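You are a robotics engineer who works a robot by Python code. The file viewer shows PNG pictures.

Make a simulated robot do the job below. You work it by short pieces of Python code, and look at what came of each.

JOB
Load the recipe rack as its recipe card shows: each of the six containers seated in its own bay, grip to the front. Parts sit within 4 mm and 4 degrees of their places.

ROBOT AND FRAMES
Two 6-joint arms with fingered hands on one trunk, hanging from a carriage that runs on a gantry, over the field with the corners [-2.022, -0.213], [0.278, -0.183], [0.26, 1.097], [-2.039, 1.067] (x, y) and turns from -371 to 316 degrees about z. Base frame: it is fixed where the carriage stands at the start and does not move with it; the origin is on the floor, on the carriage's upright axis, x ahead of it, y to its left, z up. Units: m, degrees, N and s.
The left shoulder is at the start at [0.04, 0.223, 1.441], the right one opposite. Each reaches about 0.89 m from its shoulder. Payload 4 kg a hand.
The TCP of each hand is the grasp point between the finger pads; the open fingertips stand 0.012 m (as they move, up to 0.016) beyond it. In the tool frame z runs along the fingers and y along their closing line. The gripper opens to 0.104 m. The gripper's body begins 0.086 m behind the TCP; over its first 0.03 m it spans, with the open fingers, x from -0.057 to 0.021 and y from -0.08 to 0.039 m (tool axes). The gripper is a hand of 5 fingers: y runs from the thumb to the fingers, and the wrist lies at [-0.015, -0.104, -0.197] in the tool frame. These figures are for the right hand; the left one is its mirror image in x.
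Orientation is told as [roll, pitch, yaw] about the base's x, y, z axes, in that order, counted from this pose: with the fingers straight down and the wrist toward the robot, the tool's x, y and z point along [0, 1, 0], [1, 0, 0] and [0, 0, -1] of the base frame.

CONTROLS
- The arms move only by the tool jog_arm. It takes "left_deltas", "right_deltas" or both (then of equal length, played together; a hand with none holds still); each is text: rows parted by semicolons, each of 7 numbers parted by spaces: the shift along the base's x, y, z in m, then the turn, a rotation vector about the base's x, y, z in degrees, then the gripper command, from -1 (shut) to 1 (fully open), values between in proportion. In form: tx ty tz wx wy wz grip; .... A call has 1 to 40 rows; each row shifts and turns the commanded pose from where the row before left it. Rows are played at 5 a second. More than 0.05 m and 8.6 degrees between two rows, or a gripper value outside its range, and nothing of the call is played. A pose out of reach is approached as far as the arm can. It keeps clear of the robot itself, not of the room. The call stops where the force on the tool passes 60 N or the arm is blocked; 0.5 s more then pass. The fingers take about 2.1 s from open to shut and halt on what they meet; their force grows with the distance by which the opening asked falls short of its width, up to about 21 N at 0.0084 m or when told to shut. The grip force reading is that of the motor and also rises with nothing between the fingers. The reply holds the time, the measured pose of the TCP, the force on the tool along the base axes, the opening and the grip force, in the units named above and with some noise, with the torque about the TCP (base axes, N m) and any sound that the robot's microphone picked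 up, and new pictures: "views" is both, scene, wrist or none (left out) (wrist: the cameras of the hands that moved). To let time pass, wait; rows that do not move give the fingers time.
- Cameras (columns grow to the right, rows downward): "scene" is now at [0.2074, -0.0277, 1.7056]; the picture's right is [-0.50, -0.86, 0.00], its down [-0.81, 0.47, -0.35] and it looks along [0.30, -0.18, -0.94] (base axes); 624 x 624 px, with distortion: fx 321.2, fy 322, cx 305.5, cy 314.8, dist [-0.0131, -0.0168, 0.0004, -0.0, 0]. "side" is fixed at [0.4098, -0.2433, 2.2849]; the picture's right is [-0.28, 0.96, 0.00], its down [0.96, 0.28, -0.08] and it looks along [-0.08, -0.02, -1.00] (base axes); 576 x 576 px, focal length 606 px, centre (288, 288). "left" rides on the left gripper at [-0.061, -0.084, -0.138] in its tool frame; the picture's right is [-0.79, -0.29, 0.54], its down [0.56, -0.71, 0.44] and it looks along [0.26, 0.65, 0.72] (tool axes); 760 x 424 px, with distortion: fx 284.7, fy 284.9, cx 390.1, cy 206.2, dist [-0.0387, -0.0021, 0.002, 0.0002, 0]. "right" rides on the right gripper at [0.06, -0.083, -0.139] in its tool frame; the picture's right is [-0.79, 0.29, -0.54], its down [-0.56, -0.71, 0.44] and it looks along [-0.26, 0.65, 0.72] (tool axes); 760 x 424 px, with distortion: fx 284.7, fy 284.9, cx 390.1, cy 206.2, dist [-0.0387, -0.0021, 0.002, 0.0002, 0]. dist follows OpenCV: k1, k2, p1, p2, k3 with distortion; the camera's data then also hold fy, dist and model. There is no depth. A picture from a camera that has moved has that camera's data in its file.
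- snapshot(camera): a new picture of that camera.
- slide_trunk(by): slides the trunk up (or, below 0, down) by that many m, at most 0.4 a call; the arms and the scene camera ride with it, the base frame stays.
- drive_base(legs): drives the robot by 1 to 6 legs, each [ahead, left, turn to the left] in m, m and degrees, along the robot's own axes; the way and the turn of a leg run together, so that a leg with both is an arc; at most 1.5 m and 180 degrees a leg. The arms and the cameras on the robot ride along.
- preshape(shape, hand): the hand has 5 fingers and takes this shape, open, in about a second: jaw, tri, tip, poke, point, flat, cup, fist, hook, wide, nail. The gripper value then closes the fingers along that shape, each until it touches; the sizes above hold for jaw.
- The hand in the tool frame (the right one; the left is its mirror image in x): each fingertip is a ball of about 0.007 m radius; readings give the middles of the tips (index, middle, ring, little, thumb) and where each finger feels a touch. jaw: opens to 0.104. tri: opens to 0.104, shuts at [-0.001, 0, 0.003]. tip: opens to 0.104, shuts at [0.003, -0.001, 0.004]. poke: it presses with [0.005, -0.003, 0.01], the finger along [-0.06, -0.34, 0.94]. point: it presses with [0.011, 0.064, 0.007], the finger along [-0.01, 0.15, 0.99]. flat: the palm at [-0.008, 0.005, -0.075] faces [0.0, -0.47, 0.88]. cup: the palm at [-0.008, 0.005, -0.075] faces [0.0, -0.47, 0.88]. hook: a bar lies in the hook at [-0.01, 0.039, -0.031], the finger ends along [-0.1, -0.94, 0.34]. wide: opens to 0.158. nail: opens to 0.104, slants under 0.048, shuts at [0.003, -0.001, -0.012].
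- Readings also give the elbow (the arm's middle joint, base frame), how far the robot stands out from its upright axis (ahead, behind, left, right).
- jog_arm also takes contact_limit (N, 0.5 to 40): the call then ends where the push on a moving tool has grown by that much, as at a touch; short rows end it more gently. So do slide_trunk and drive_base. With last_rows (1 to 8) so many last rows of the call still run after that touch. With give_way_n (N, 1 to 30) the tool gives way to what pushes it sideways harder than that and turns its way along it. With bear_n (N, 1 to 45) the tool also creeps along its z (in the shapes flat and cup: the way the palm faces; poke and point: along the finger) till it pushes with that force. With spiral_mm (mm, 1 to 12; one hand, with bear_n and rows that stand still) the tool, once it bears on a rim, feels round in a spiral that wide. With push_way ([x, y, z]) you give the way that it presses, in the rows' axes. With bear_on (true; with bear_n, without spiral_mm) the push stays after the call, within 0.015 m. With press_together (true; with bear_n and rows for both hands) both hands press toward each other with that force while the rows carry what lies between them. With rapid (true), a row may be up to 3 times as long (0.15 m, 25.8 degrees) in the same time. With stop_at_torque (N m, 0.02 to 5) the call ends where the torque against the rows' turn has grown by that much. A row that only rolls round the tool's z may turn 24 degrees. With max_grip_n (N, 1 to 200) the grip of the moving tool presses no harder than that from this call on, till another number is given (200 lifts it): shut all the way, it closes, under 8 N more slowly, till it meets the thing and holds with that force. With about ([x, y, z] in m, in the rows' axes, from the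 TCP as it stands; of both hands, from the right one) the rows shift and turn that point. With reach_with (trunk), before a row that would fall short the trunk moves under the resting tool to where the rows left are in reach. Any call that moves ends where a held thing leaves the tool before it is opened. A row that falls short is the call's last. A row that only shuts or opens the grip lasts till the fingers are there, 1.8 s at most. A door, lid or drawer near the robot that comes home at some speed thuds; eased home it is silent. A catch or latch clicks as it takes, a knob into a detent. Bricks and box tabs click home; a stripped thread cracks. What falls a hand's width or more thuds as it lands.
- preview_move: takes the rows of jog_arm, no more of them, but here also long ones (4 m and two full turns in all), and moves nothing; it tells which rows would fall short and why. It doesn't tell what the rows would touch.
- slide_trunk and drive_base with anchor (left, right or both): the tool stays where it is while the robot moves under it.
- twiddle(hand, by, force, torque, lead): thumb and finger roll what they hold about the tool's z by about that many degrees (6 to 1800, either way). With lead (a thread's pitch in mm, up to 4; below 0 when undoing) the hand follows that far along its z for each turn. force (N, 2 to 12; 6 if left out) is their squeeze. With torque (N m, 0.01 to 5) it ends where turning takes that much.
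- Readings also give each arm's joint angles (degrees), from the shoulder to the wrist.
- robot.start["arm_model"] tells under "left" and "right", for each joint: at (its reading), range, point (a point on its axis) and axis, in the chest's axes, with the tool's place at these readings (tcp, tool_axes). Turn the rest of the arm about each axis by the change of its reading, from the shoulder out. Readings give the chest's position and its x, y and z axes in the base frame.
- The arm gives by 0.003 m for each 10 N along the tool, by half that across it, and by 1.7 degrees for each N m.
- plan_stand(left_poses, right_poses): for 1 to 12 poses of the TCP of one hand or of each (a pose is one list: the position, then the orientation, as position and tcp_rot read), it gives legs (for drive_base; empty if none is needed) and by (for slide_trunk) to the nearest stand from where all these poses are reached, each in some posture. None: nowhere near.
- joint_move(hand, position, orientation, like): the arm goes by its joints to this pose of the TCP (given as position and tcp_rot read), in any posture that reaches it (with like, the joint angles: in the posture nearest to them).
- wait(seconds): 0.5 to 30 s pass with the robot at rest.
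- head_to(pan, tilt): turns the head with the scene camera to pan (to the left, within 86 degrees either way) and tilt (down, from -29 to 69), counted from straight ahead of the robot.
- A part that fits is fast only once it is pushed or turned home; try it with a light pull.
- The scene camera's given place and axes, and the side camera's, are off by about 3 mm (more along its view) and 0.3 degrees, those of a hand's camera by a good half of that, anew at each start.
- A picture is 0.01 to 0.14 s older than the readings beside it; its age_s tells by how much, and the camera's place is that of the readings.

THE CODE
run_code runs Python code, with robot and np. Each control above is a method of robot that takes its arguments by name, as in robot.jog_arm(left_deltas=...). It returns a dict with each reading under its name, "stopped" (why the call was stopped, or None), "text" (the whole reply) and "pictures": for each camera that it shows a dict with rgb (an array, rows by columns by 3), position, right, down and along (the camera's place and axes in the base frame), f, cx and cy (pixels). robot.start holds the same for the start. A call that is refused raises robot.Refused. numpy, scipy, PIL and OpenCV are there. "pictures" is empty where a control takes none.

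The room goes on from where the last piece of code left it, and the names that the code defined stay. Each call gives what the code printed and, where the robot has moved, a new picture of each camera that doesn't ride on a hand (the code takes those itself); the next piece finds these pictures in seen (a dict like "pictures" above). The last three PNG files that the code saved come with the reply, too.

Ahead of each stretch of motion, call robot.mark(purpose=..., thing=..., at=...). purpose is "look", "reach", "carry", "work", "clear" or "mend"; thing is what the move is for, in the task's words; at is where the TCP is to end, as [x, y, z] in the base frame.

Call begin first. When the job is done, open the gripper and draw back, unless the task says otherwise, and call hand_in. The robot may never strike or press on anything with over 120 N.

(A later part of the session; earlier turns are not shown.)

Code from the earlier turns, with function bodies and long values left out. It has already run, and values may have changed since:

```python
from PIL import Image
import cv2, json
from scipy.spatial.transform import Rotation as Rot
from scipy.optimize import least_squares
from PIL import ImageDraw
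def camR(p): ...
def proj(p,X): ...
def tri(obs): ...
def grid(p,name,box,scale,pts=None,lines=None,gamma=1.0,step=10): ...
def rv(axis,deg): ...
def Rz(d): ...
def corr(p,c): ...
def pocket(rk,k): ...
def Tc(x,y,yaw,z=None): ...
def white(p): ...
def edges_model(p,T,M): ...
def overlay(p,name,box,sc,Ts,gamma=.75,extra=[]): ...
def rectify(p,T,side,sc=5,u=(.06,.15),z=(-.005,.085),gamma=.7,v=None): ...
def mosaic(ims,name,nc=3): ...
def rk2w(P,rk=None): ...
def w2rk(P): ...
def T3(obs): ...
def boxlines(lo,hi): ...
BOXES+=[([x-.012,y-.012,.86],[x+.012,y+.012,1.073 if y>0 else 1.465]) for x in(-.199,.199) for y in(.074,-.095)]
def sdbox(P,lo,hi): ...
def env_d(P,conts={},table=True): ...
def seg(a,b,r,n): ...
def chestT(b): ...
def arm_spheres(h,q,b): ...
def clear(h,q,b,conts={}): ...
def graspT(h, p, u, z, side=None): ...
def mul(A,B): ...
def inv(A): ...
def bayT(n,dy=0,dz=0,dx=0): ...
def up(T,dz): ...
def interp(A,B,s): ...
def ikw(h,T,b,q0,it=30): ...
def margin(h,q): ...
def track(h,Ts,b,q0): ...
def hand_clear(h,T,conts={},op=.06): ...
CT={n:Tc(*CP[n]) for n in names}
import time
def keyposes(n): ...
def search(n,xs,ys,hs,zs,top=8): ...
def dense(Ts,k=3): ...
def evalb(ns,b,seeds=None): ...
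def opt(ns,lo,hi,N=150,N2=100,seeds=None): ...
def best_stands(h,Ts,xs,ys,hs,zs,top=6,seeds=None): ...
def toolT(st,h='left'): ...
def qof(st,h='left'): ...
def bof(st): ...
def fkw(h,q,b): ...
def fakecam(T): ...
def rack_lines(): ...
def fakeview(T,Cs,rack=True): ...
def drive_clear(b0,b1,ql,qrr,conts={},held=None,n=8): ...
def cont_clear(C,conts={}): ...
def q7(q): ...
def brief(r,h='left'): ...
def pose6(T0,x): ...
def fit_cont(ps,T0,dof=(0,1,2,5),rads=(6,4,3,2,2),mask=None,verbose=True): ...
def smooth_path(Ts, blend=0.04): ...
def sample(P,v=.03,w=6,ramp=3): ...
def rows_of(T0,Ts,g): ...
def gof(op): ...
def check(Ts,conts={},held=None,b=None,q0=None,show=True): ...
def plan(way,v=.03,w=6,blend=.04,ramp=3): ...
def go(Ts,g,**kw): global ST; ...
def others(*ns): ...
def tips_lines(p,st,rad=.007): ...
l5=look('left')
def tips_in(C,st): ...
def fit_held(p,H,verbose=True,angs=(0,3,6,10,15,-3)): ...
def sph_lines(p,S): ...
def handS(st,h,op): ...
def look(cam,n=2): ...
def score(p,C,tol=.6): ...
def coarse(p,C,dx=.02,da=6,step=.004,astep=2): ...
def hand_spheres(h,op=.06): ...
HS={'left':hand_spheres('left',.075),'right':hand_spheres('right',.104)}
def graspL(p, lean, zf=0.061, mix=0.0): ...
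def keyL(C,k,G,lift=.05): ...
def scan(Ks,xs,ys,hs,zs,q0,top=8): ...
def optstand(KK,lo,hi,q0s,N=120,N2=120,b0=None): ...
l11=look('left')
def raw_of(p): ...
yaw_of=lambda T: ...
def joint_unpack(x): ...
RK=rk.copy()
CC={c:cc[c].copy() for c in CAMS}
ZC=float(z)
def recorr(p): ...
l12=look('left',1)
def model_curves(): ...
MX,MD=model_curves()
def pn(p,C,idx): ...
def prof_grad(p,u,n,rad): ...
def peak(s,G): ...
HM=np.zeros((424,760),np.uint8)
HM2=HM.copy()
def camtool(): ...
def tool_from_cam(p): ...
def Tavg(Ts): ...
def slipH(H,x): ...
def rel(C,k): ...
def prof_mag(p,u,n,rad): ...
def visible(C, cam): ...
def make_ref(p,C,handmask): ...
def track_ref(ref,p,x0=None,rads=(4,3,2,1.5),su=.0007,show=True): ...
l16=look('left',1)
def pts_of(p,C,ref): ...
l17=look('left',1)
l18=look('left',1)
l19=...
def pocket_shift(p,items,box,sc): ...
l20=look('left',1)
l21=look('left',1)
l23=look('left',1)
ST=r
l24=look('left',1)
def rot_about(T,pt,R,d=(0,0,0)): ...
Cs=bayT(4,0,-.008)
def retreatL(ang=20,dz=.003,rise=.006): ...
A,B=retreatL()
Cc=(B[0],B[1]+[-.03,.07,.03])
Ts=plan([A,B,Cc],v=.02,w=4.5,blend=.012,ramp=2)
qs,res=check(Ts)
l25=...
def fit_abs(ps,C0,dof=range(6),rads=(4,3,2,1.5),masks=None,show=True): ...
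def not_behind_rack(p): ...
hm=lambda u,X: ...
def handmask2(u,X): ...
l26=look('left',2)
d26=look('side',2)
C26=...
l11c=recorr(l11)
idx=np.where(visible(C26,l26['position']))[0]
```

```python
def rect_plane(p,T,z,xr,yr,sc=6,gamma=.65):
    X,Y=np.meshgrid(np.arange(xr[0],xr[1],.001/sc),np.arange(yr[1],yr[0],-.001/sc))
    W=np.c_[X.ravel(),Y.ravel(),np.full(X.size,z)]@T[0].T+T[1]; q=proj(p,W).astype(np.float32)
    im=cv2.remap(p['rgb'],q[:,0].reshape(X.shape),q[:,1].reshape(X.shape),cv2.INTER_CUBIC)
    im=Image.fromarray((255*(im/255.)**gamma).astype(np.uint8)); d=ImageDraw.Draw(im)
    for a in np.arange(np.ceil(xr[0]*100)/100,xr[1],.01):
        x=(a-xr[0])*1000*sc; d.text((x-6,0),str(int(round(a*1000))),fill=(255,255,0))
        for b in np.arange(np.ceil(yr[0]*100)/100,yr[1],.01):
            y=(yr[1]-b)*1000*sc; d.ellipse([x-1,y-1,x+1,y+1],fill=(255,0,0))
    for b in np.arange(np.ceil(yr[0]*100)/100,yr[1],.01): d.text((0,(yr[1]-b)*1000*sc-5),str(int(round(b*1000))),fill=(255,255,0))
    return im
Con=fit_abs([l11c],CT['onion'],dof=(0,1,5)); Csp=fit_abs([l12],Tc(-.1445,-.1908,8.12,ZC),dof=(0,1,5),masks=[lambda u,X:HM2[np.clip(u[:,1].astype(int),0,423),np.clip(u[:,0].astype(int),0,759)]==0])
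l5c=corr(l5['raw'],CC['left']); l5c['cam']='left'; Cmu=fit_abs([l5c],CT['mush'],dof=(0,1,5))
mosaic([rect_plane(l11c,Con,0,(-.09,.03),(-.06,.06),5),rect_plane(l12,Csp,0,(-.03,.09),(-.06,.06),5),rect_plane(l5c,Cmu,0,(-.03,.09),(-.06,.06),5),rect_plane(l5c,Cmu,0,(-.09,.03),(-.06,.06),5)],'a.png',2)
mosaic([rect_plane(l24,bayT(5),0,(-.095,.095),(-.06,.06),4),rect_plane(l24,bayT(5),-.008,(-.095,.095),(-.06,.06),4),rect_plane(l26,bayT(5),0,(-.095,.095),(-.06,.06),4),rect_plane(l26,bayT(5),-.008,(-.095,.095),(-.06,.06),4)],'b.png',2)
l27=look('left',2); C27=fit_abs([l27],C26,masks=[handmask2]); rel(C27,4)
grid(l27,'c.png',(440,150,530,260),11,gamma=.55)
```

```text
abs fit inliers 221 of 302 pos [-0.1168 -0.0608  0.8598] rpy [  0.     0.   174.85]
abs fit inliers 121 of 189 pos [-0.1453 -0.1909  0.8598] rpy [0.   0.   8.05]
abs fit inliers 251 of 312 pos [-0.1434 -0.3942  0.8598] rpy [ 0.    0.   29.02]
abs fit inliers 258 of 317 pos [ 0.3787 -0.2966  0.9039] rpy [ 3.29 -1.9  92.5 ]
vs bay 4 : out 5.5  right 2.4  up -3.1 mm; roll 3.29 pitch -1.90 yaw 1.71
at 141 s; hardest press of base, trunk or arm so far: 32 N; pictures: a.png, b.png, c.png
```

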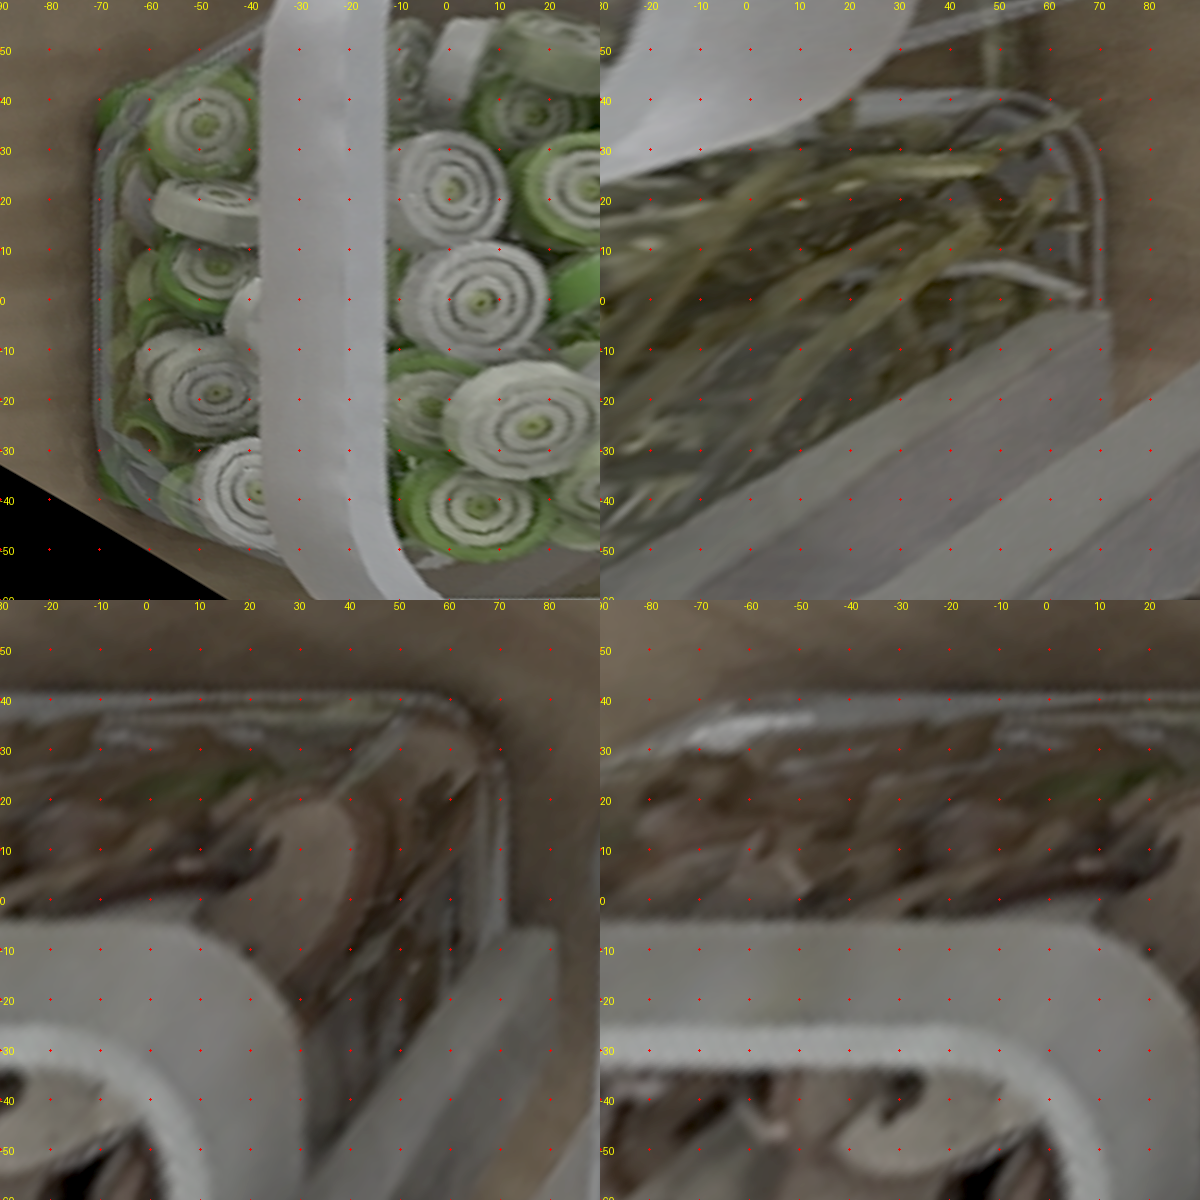

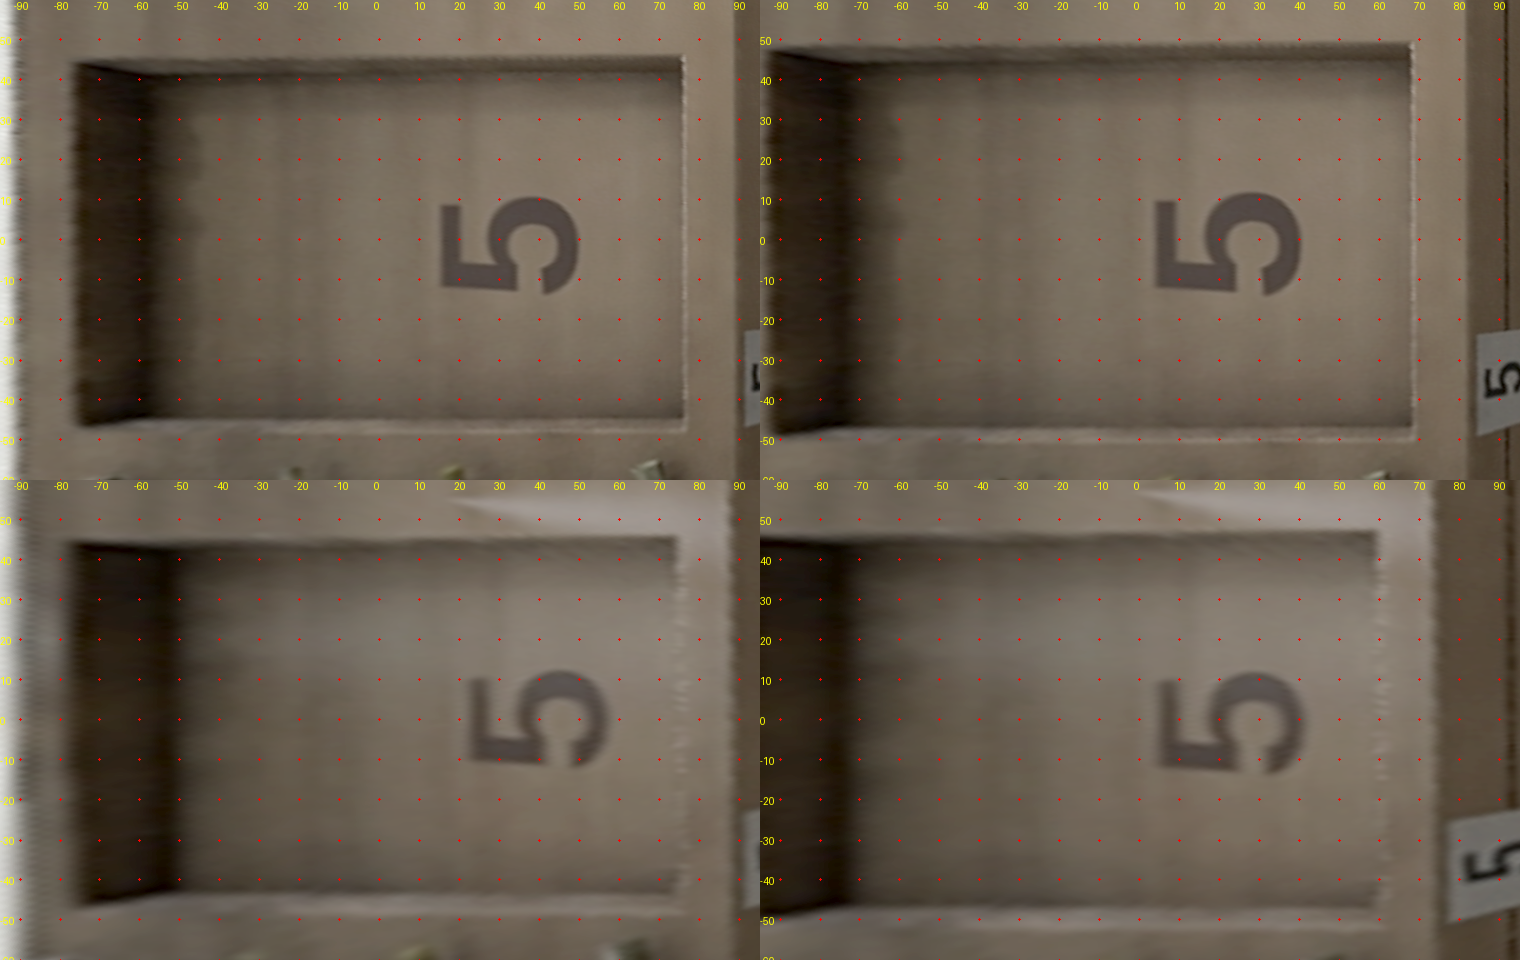

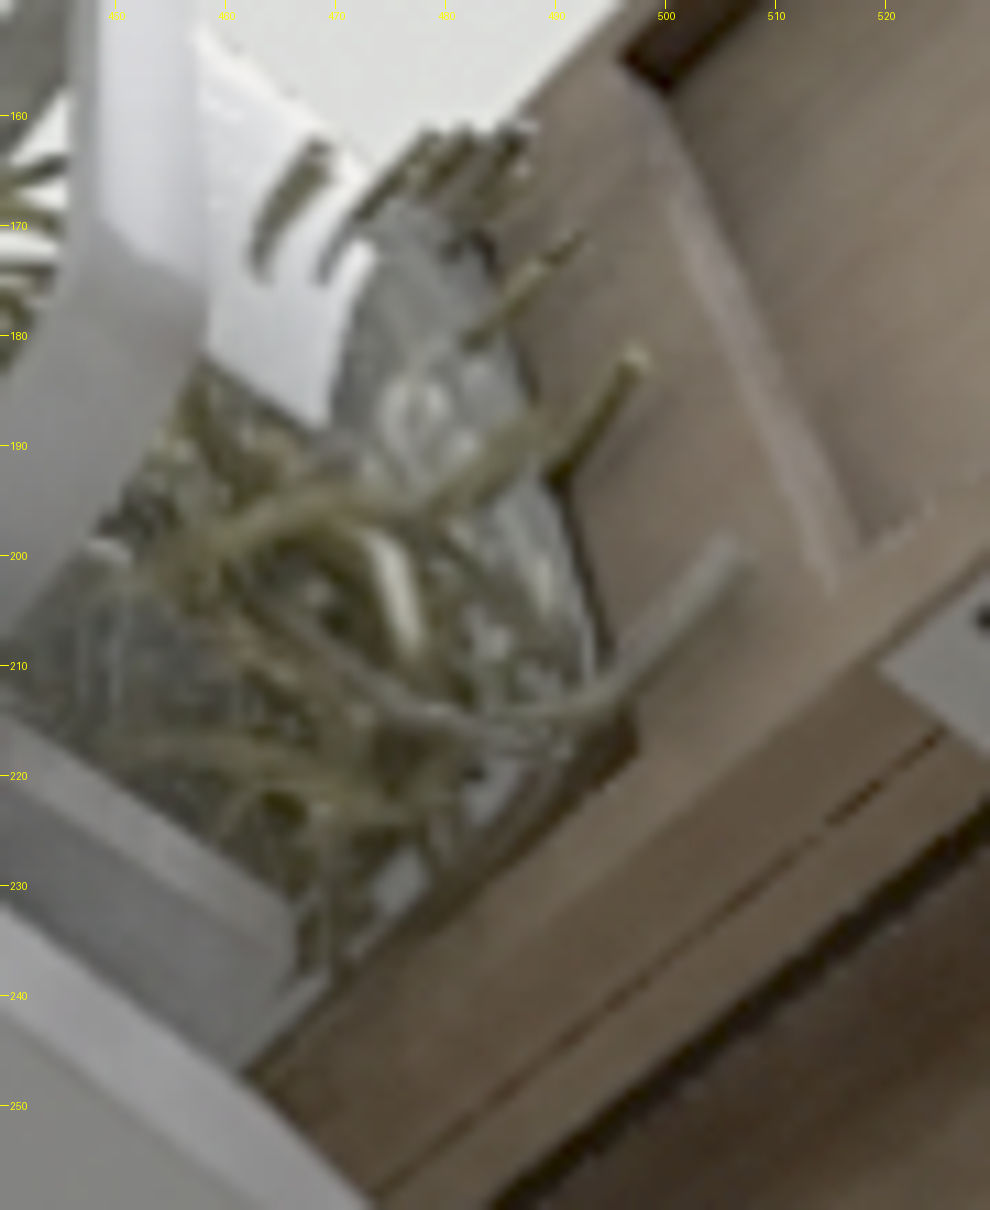

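```python
seq=[]
for i in range(8):
    seq.append(look('left',1)); time.sleep(1.5)
cam0=Tavg([(camR(p).T,p['position']) for p in seq+[l25,l26,l27]])
def setcam(p,T):
    q=dict(p); q['position']=T[1]; q['right'],q['down'],q['along']=T[0].T; return q
C=C27
for p in [l26,l27]+seq:
    C=fit_abs([setcam(p,cam0)],C,masks=[handmask2],show=False,rads=(3,2,1.5)); rel(C,4)
mosaic([grid(p,None,(400,135,520,290),3.2,gamma=.6,step=0) for p in seq],'a.png',4)
```

```text
vs bay 4 : out 4.5  right 3.1  up -3.2 mm; roll 2.92 pitch -0.91 yaw 0.64
vs bay 4 : out 5.6  right 2.5  up -3.1 mm; roll 3.30 pitch -1.91 yaw 1.71
vs bay 4 : out 5.5  right 2.9  up -2.7 mm; roll 3.50 pitch -2.05 yaw 1.76
vs bay 4 : out 4.9  right 3.4  up -3.8 mm; roll 1.90 pitch -2.38 yaw 0.64
vs bay 4 : out 5.3  right 3.5  up -3.5 mm; roll 2.48 pitch -1.89 yaw 0.66
vs bay 4 : out 5.5  right 3.3  up -3.0 mm; roll 2.27 pitch -1.53 yaw 0.65
vs bay 4 : out 8.3  right 3.4  up -2.1 mm; roll 2.08 pitch -0.78 yaw 0.59
vs bay 4 : out 8.2  right 3.3  up -2.0 mm; roll 1.80 pitch -1.00 yaw 0.56
vs bay 4 : out 8.5  right 3.4  up -2.3 mm; roll 1.57 pitch -1.38 yaw 0.55
vs bay 4 : out 8.2  right 3.3  up -1.9 mm; roll 1.44 pitch -1.33 yaw 0.56
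at 159 s; hardest press of base, trunk or arm so far: 32 N; pictures: a.png
```

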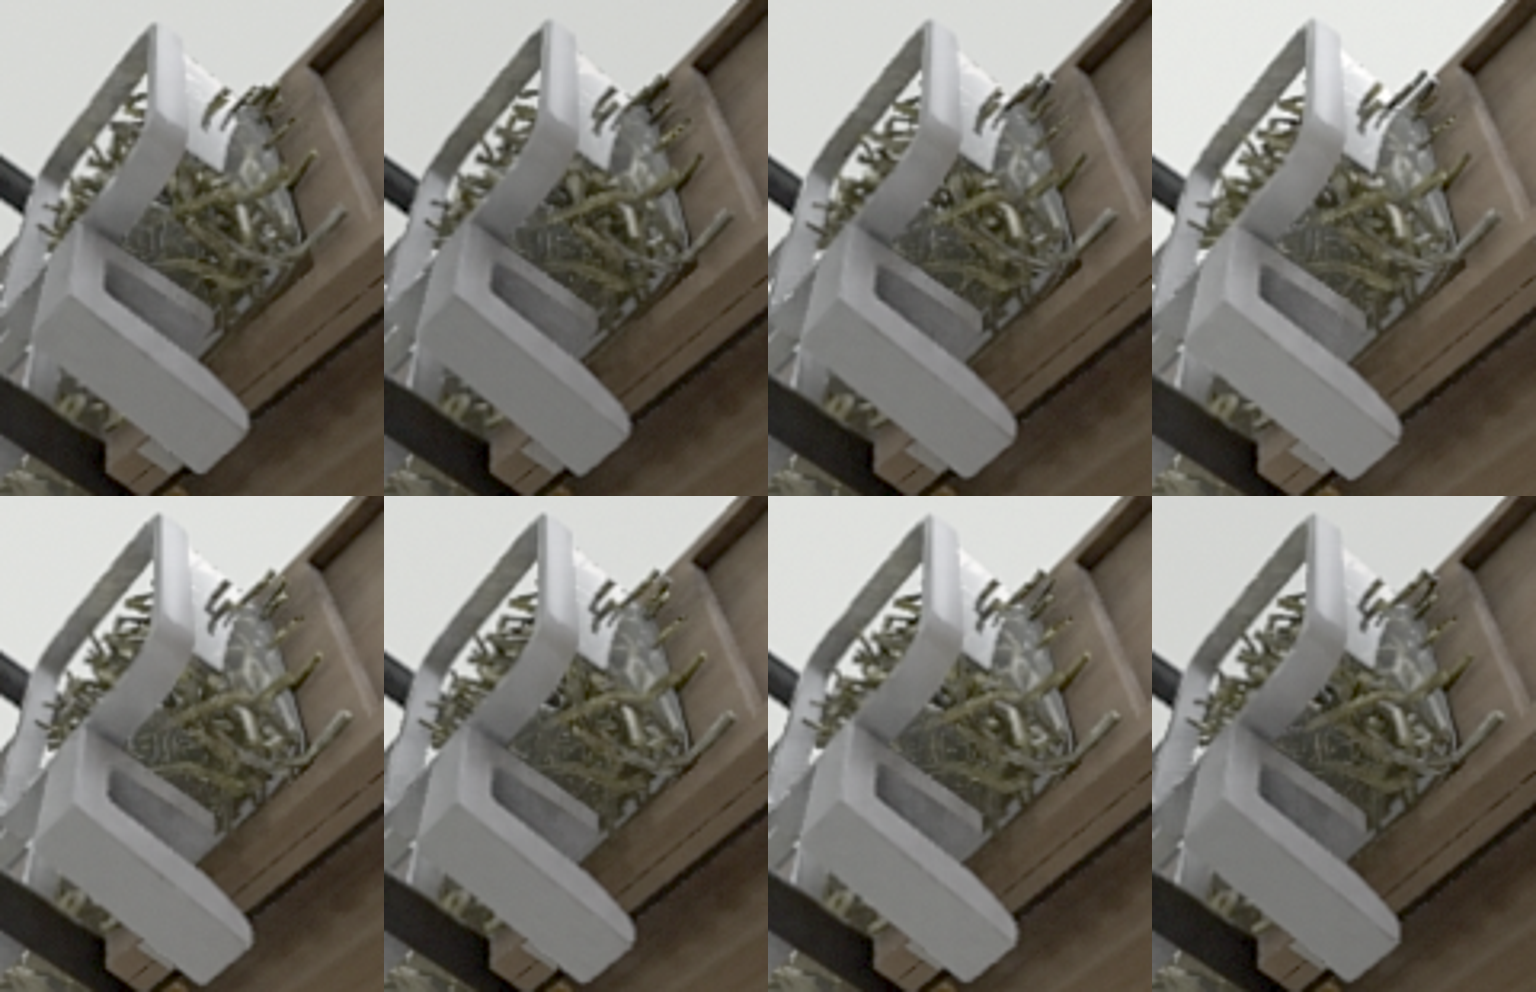

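```python
lx=look('left',1)
mosaic([grid(p,None,(410,105,510,255),4,gamma=.6,step=0) for p in(l16,l17,l18,l19,l20,l21,l23,l24)],'a.png',4)
C=fit_abs([setcam(lx,cam0)],C,masks=[handmask2],show=False,rads=(3,2,1.5)); rel(C,4)
X,e=tri([(l24,(494.5,192)),(l25,(507,202.5))]); print(X,e)
X,e=tri([(l24,(470,156.5)),(l25,(498,183))]); print(X,e)
grid(lx,'b.png',(385,130,530,300),7,gamma=.6)
```

```text
vs bay 4 : out 8.6  right 3.3  up -1.7 mm; roll 1.13 pitch -1.60 yaw 0.63
[ 0.3174 -0.2313  0.9119] [ 0.2 -0.2 -0.3  0.3]
[ 0.317  -0.269   0.9186] [ 0.4 -0.4 -0.6  0.6]
at 163 s; hardest press of base, trunk or arm so far: 32 N; pictures: a.png, b.png
```

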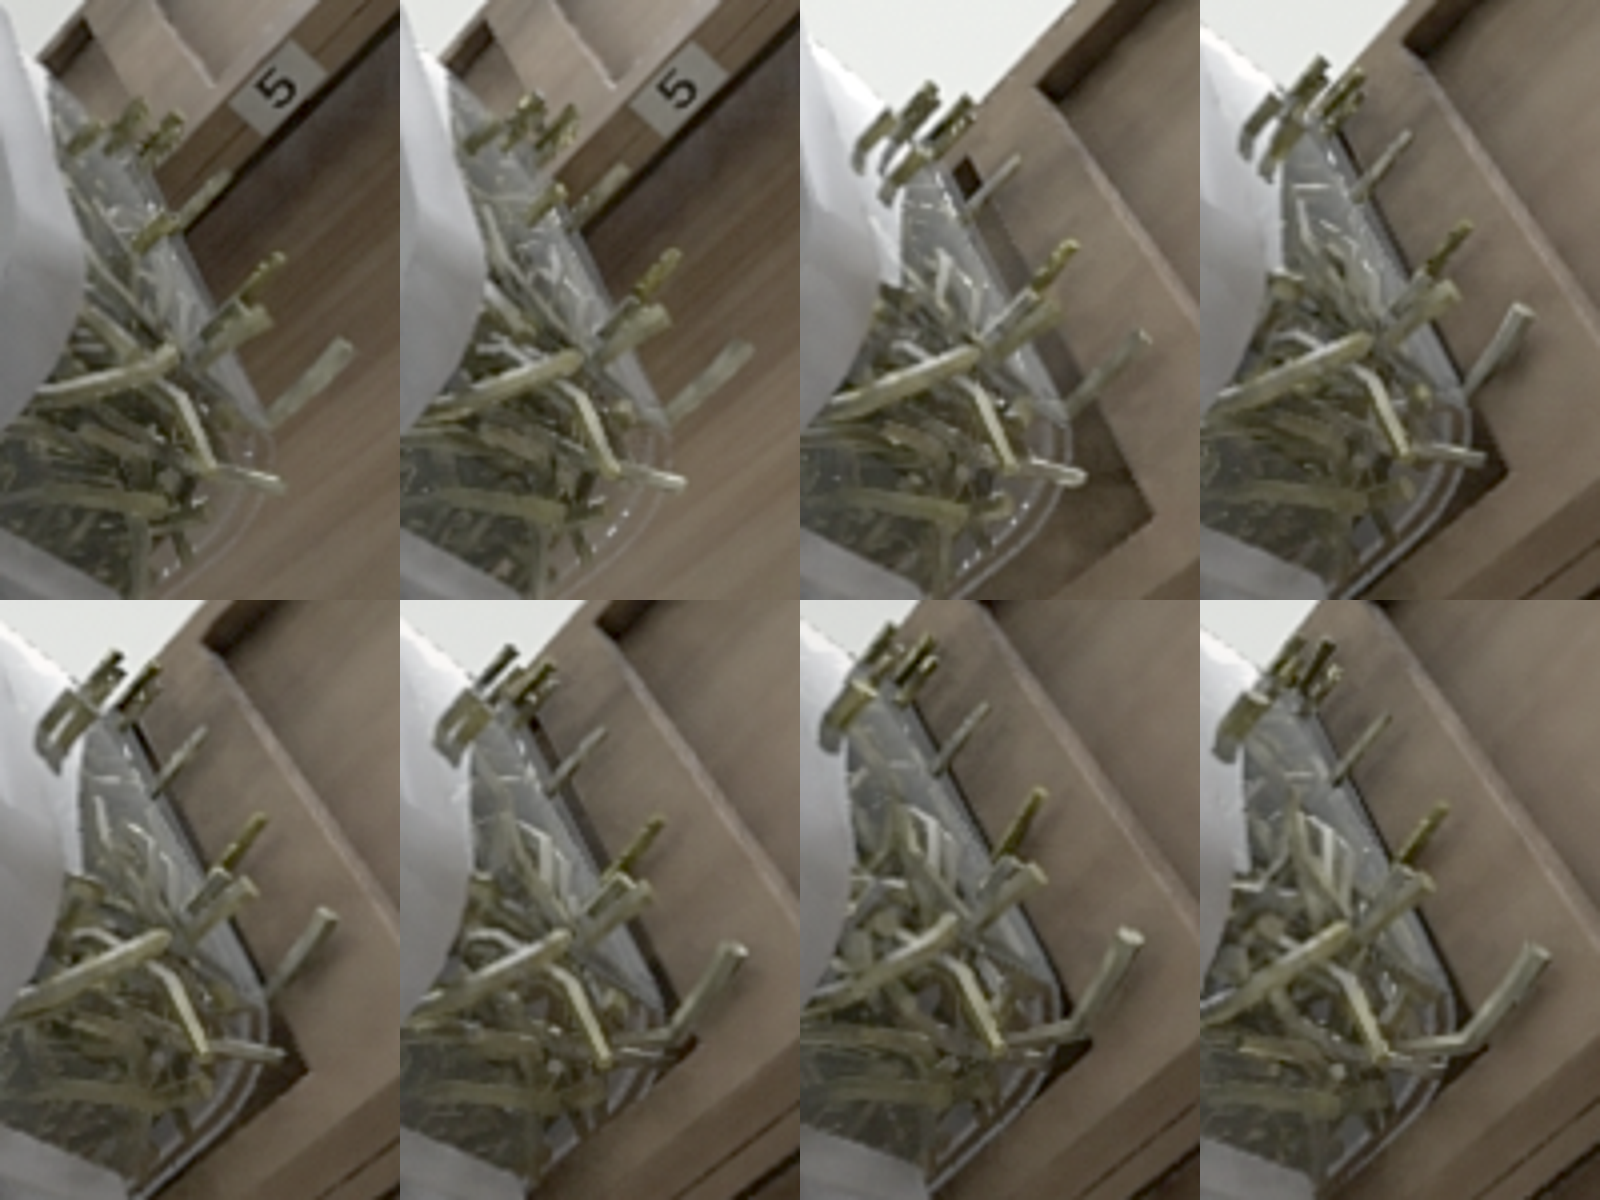

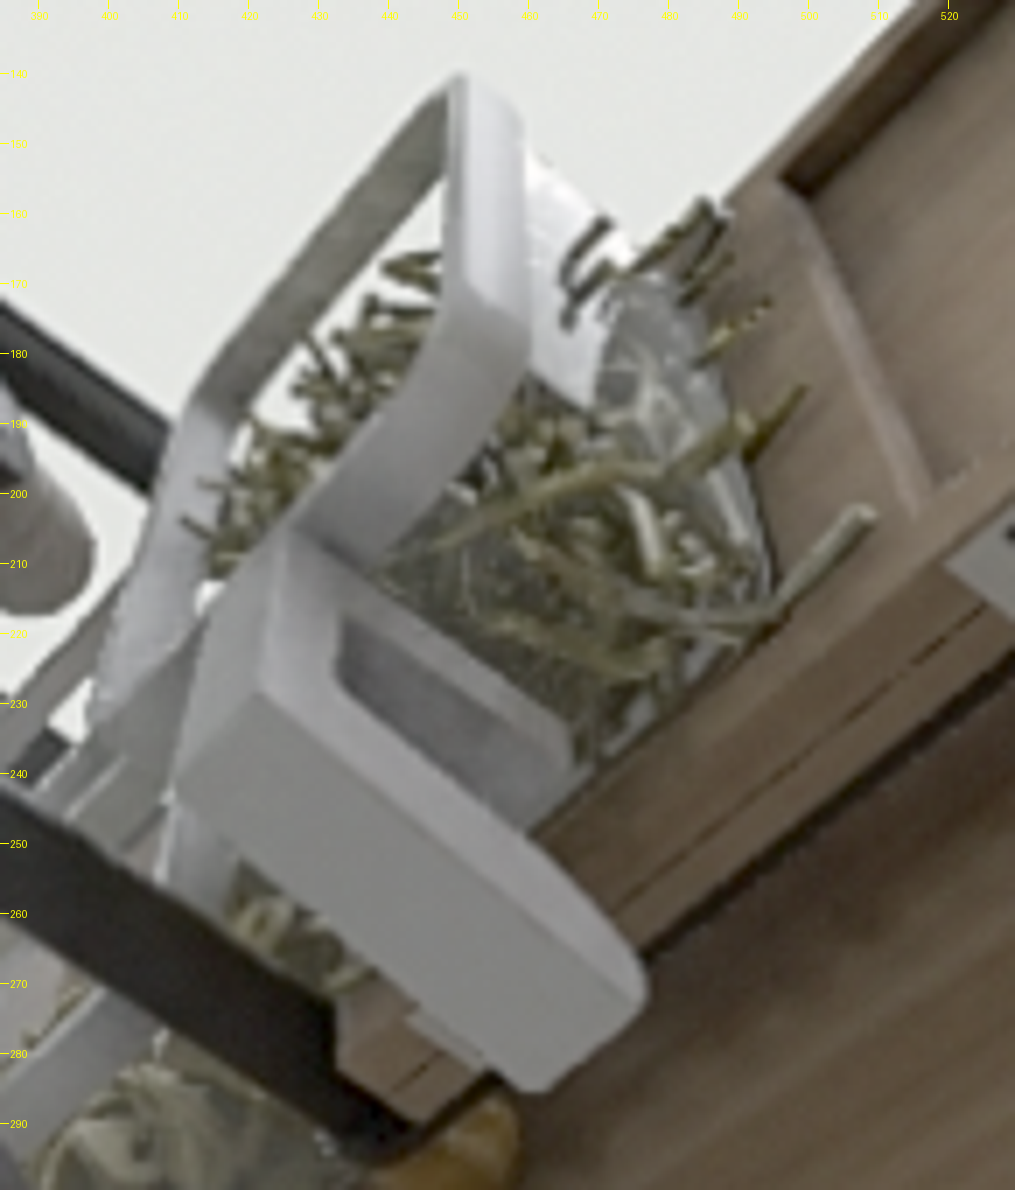

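```python
def faceT(side,xr,gap,zb=.884,roll=5.):
    # container held with one wall toward the lower shelf's front face; gap = distance of its foot from the face
    if side=='left': R=Rz(RK[2])@rv([1,0,0],-roll); pt=np.array([0,-.042,0])
    elif side=='right': R=Rz(RK[2]+180)@rv([1,0,0],roll); pt=np.array([0,.042,0])
    else: R=Rz(RK[2]+90)@rv([0,1,0],roll); pt=np.array([-.071,0,0])
    return R,rk2w([xr,.0895+gap,0])[0]+[0,0,zb]-R@pt
def hand_spheres_tri(op):
    S=hand_spheres('left',op); keep=np.ones(len(S),bool)
    for f in(2,3): keep[f*15+8:f*15+15]=False
    return np.r_[S[keep],[[.028,.02,-.04,.012],[.046,.012,-.045,.012],[.026,-.008,-.053,.01],[.042,-.01,-.06,.01]]]
def hclear(T,op=.055):
    H=hand_spheres_tri(op); d=env_d(H[:,:3]@T[0].T+T[1])['rack']-H[:,3]; return round(float(d.min()),3),int(d.argmin())-len(H)
for p in(17,22):
  for lean in(5,12):
    G=graspL(p,lean,.057)
    print(p,lean,'bay',hclear(mul(bayT(4,.004,.008),G)),'left',[hclear(mul(faceT('left',x,0),G)) for x in(-.1,0,.08)],'right',[hclear(mul(faceT('right',x,0),G)) for x in(-.1,-.06,.0,.09)])
G=graspL(20,10,.057); b=bof(ST)
for nm,seq_ in(('left',[bayT(4,.19,.01),faceT('back',.08,.03),Tc(.25,-.1,45,.886),faceT('left',-.05,.035),faceT('left',-.05,0)]),('right',[bayT(4,.19,.01),Tc(.37,-.1,135,.886),faceT('right',.09,.035),faceT('right',.09,0)])):
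    qs=track('left',dense([mul(c,G) for c in seq_],2),b,qof(ST)); print(nm,None if qs is None else qs.round())
```

```text
17 5 bay (0.013, -25) left [(0.004, -7), (0.016, -22), (0.001, -3)] right [(0.023, -55), (0.023, -15), (-0.001, -6), (-0.001, -7)]
17 12 bay (0.012, -25) left [(0.028, -7), (0.032, -22), (0.008, -3)] right [(0.013, -56), (0.011, -58), (-0.002, -6), (-0.026, -7)]
22 5 bay (0.021, -25) left [(0.002, -7), (0.014, -22), (0.0, -3)] right [(0.022, -55), (0.023, -56), (0.009, -6), (-0.003, -7)]
22 12 bay (0.021, -25) left [(0.027, -7), (0.029, -21), (0.007, -3)] right [(0.013, -55), (0.01, -58), (0.007, -61), (-0.027, -7)]
left None
right None
at 163 s; hardest press of base, trunk or arm so far: 32 N; pictures: none, as the robot has not moved
```

```python
l30=setcam(look('left',6),cam0); d30=look('side',6); s30=look('scene',6); r30=look('right',4)
def pocket_pts(ns):
    X=[];Dn=[]
    for n in ns:
        c=[pocket(RK,f'{n}{k}') for k in('FL','FR','BR','BL','FL')]
        for i in range(4):
            for s in np.linspace(.1,.9,9): X.append(c[i]+(c[i+1]-c[i])*s); Dn.append((c[i+1]-c[i])/np.linalg.norm(c[i+1]-c[i]))
    return np.array(X),np.array(Dn)
C30=fit_abs([l30],C,masks=[handmask2]); rel(C30,4)
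C30=fit_abs([l30,d30,d30,d30],C30,masks=[handmask2]+[not_behind_rack(d30)]*3); rel(C30,4)
C30b=fit_abs([l30,d30,d30,s30],C30,masks=[handmask2]+[not_behind_rack(d30)]*2+[not_behind_rack(s30)]); rel(C30b,4)
Cs=bayT(4,0,-.009)
overlay(d30,'a.png',(290,305,340,350),16,[Cs]); overlay(l30,'b.png',(385,130,530,300),7,[Cs],extra=rack_lines()[3:]); grid(r30,'c.png',(0,0,760,424),2,gamma=.7,step=50)
```

```text
abs fit inliers 277 of 339 pos [ 0.3778 -0.2936  0.9055] rpy [ 1.3  -1.82 91.45]
vs bay 4 : out 8.5  right 3.3  up -1.5 mm; roll 1.30 pitch -1.82 yaw 0.66
abs fit inliers 442 of 618 pos [ 0.3803 -0.2999  0.904 ] rpy [ 1.04 -1.58 90.83]
vs bay 4 : out 2.2  right 0.9  up -3.0 mm; roll 1.04 pitch -1.58 yaw 0.04
abs fit inliers 514 of 677 pos [ 0.38   -0.3002  0.904 ] rpy [ 1.17 -1.61 90.74]
vs bay 4 : out 1.9  right 1.1  up -3.0 mm; roll 1.17 pitch -1.61 yaw -0.05
at 178 s; hardest press of base, trunk or arm so far: 32 N; pictures: a.png, b.png, c.png
```

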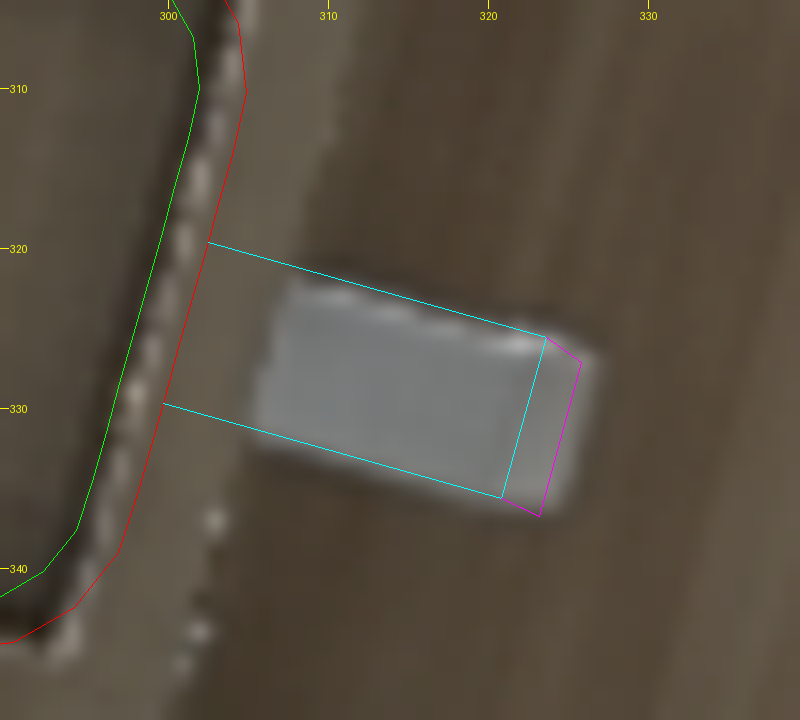

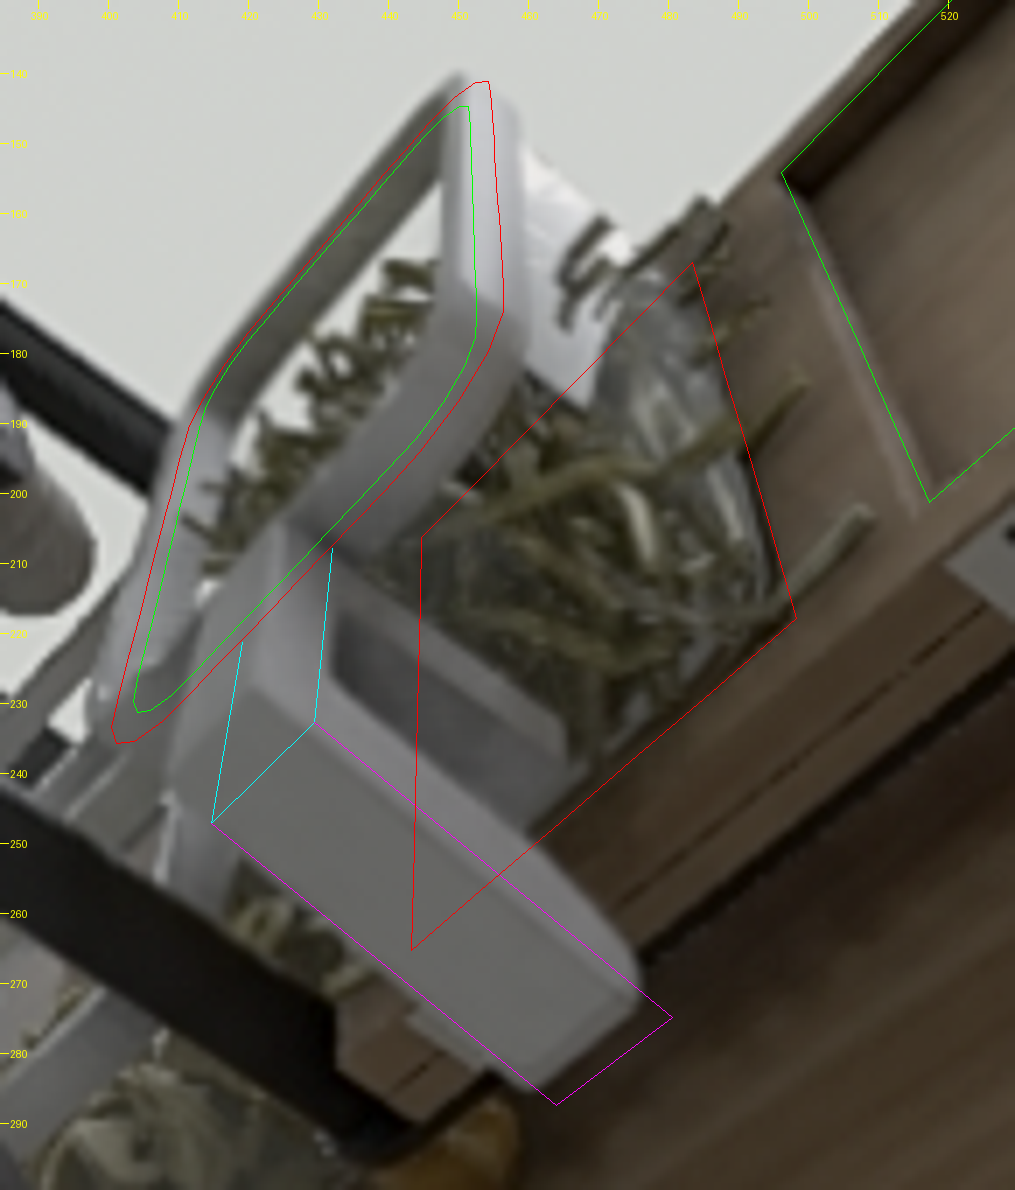

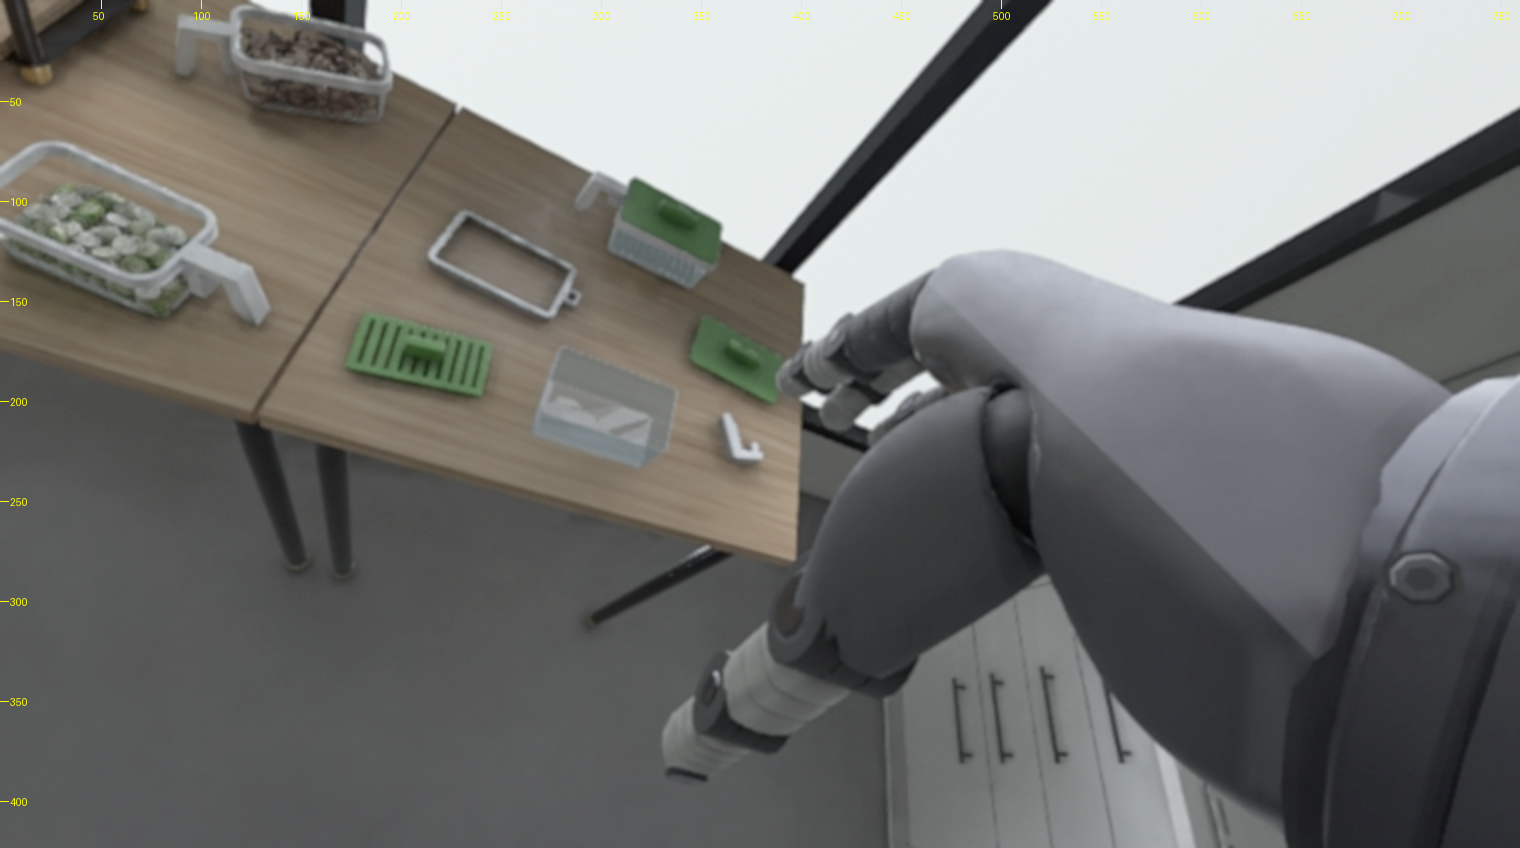

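```python
GS=graspL(20,9,.057)
def seq_all(xl=-.09,xr=-.075):
    return [bayT(4,0,0),bayT(4,.09,.01),bayT(4,.175,.008),faceT('back',.09,.0),Tc(.27,-.11,60,.89),Tc(.2,-.12,25,.886),faceT('left',xl,.035),faceT('left',xl,0),Tc(.17,-.11,30,.89),Tc(.17,-.11,60,.89),Tc(.17,-.11,90,.89),Tc(.17,-.11,120,.89),Tc(.18,-.11,150,.89),faceT('right',xr,.035),faceT('right',xr,0)]
KA=[mul(c,GS) for c in seq_all()]
t0=time.time()
m_,b,Q=optstand([KA],[-.15,.33,-135,1.15],[.15,.56,-95,1.45],[[10,30,80,0,-45,30]],N=250,N2=200)
print(m_,b,time.time()-t0)
if Q: print(Q[0].round())
for part,q0 in((KA[:8],[10,30,80,0,-45,30]),(KA[10:],[10,10,80,0,-60,30])):
    m_,b,Q=optstand([part],[-.45,.33,-135,1.15],[.26,.6,-80,1.45],[q0],N=200,N2=150); print(m_,b); print(Q[0].round())
```

```text
-100 None 2.799976348876953
29.827187463620362 [   0.1864    0.5464 -116.273     1.3909]
[[ 12.  19.  80. -20. -47.  38.]
 [ -3.  19. 101. -22. -54.  40.]
 [-16.  15. 114. -29. -55.  43.]
 [-14.   8. 100. -44. -42.  54.]
 [-19.  20. 114.   1. -38.  11.]
 [ -4.  37. 101.  66. -43. -46.]
 [ 20.  33.  71.  85. -68. -87.]
 [ 30.  31.  57.  83. -72. -93.]]
20.284942358154694 [ -0.3457   0.4243 -87.0077   1.3263]
[[-28.  58. 110.   2. -26.  48.]
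 [ -8.  18. 114. -22. -62.  38.]
 [ 10.  -0.  94. -52. -78.  54.]
 [ 36.  -3.  51. -59. -93.  90.]
 [ 45.  -3.  36. -59. -89.  96.]]
at 178 s; hardest press of base, trunk or arm so far: 32 N; pictures: none, as the robot has not moved
```

```python
for p,lean in((22,3),(22,6),(20,5)):
    G=graspL(p,lean,.057)
    print(p,lean,'bay',hclear(mul(bayT(4,.004,.008),G)),hclear(mul(bayT(4,.002,-.009),G)),'left',[hclear(mul(faceT('left',x,0,roll=8),G))[0] for x in(-.12,-.08,-.04,0,.04)],'right',[hclear(mul(faceT('right',x,0,roll=8),G))[0] for x in(-.04,0,.04,.08,.11)])
GS=graspL(22,5,.057)
def seq_all(xl,xr):
    return [bayT(4,0,0),bayT(4,.09,.01),bayT(4,.172,.008),faceT('back',.1,.0),Tc(.37,-.115,120,.89),Tc(.36,-.12,150,.89),faceT('right',xr,.035,roll=8),faceT('right',xr,0,roll=8),Tc(.34,-.12,150,.89),Tc(.31,-.115,120,.89),Tc(.27,-.115,90,.89),Tc(.24,-.115,60,.89),Tc(.2,-.12,30,.89),faceT('left',xl,.035,roll=8),faceT('left',xl,0,roll=8)]
for xl,xr in((-.11,.1),(-.11,.03)):
    KA=[mul(c,GS) for c in seq_all(xl,xr)]
    m_,b,Q=optstand([KA],[-.1,.35,-130,1.15],[.2,.56,-90,1.42],[[10,30,80,0,-45,30]],N=300,N2=150)
    print(xl,xr,m_,b)
    if Q: print(Q[0].round())
```

```text
22 3 bay (0.022, -25) (0.028, -3) left [0.005, 0.005, 0.01, 0.017, 0.011] right [0.031, 0.01, -0.025, 0.004, 0.014]
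22 6 bay (0.021, -25) (0.03, -3) left [0.016, 0.016, 0.02, 0.024, 0.015] right [0.026, 0.008, -0.032, 0.004, 0.004]
20 5 bay (0.018, -25) (0.028, -3) left [0.013, 0.013, 0.016, 0.023, 0.015] right [0.028, 0.005, -0.029, 0.008, 0.008]
-0.11 0.1 14.172562152239344 [   0.0087    0.4585 -104.3797    1.4094]
[[   0.   30.   86.    0.  -32.   30.]
 [ -19.   37.  102.  -11.  -33.   50.]
 [ -38.   44.  109.  -32.  -31.   79.]
 [ -31.   33.   96.  -54.  -21.   91.]
 [ -19.    7.  106.  -47.  -55.   65.]
 [   3.   -6.   84.  -65.  -80.   81.]
 [  29.   -4.   46.  -59.  -97.  116.]
 [  38.   -3.   31.  -57.  -94.  121.]
 [   4.   -8.   83.  -67.  -80.   82.]
 [ -16.   -4.  104.  -57.  -54.   62.]
 [ -28.   12.  113.  -27.  -34.   40.]
 [ -32.   39.  113.   23.  -18.    6.]
 [ -14.   52.   98.  102.  -39.  -69.]
 [  19.   36.   65.   94.  -80. -101.]
 [  30.   33.   50.   89.  -84. -107.]]
-0.11 0.03 10.859446174994517 [   0.0428    0.4436 -107.4498    1.3983]
[[  -7.   31.   94.   -7.  -36.   40.]
 [ -26.   38.  108.  -18.  -37.   61.]
 [ -44.   44.  115.  -37.  -38.   85.]
 [ -36.   31.  103.  -55.  -27.   90.]
 [ -22.    3.  110.  -51.  -58.   65.]
 [   1.   -8.   89.  -67.  -83.   81.]
 [  31.  -12.   44.  -62. -104.  121.]
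 [  39.  -10.   30.  -59. -101.  126.]
 [   2.  -11.   87.  -70.  -83.   82.]
 [ -19.   -9.  108.  -61.  -55.   62.]
 [ -31.    7.  118.  -33.  -36.   41.]
 [ -37.   36.  117.    6.  -18.   21.]
 [ -24.   58.  107.  101.  -27.  -62.]
 [   8.   40.   79.   98.  -72.  -94.]
 [  17.   37.   69.   94.  -77.  -97.]]
at 178 s; hardest press of base, trunk or arm so far: 32 N; pictures: none, as the robot has not moved
```

```python
GS=graspL(22,5,.057)
def hcheck(Ts,b,q0,held=None,conts={},op=.055):
    qs=track('left',Ts,b,q0)
    if qs is None: print('IK FAIL'); return None
    HS['left']=hand_spheres_tri(op); r_=check(Ts,conts,held,b,q0); return r_
for b in ([0,.46,-104,1.35],[0,.48,-104,1.33],[0.02,.47,-106,1.35],[-.02,.47,-102,1.35],[.0,.46,-106,1.35]):
    b=np.array(b); Cs_=seq_all(-.11,.105)+[faceT('left',-.11,.035,roll=8),Tc(.2,-.12,30,.9),Tc(.3,-.12,65,.915),bayT(4,.175,.012),bayT(4,0,.01)]
    Ts=dense([mul(c,GS) for c in Cs_],3); print(b); hcheck(Ts,b,np.array([0,30,86,0,-35,30.]),GS,others('sprouts'))
```

```text
[   0.      0.46 -104.      1.35]
IK FAIL
[   0.      0.48 -104.      1.33]
IK FAIL
[   0.02    0.47 -106.      1.35]
IK FAIL
[  -0.02    0.47 -102.      1.35]
IK FAIL
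[   0.      0.46 -106.      1.35]
IK FAIL
at 178 s; hardest press of base, trunk or arm so far: 32 N; pictures: none, as the robot has not moved
```

```python
P1=[bayT(4,0,0),bayT(4,.09,.01),bayT(4,.172,.008),faceT('back',.11,.0),Tc(.37,-.113,120,.89),Tc(.365,-.12,150,.89),faceT('right',.105,.035,roll=8),faceT('right',.105,0,roll=8)]
P2=[faceT('left',-.06,0,roll=8),faceT('left',-.06,.035,roll=8),Tc(.23,-.12,30,.89),Tc(.3,-.115,62,.91),bayT(4,.172,.012),bayT(4,.09,.01),bayT(4,0,-.009)]
m_,b1,Q=optstand([dense([mul(c,GS) for c in P1],2)],[-.2,.35,-125,1.2],[.1,.58,-85,1.42],[[10,30,80,0,-45,30]],N=200,N2=150); print(m_,b1); print(Q[0].round()[::2])
m_,b2,Q=optstand([dense([mul(c,GS) for c in P2],2)],[0,.4,-125,b1[3]],[.25,.62,-90,b1[3]],[[30,30,60,80,-70,-90]],N=200,N2=150); print(m_,b2); print(Q[0].round()[::2])
```

```text
17.41546256116957 [  -0.0209    0.4884 -105.2175    1.3767]
[[  3.  36.  84.   9. -34.  27.]
 [-19.  47. 101.  -5. -33.  55.]
 [-45.  65. 107. -36. -33. 105.]
 [-33.  45.  96. -49. -22.  98.]
 [-17.  16. 109. -38. -61.  64.]
 [  7.   1.  87. -57. -83.  76.]
 [ 32.   1.  48. -56. -98. 111.]
 [ 41.   1.  32. -55. -93. 116.]]
27.839797130235667 [   0.2408    0.5688 -118.8762    1.3767]
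[[ 35.  32.  49.  85. -73. -96.]
 [ 24.  34.  66.  87. -70. -88.]
 [ -4.  37. 102.  63. -41. -35.]
 [-17.  24. 116.   2. -41.  19.]
 [-12.  11. 113. -30. -56.  42.]
 [  0.  16. 100. -24. -54.  42.]
 [ 14.  17.  77. -22. -44.  42.]]
at 178 s; hardest press of base, trunk or arm so far: 32 N; pictures: none, as the robot has not moved
```

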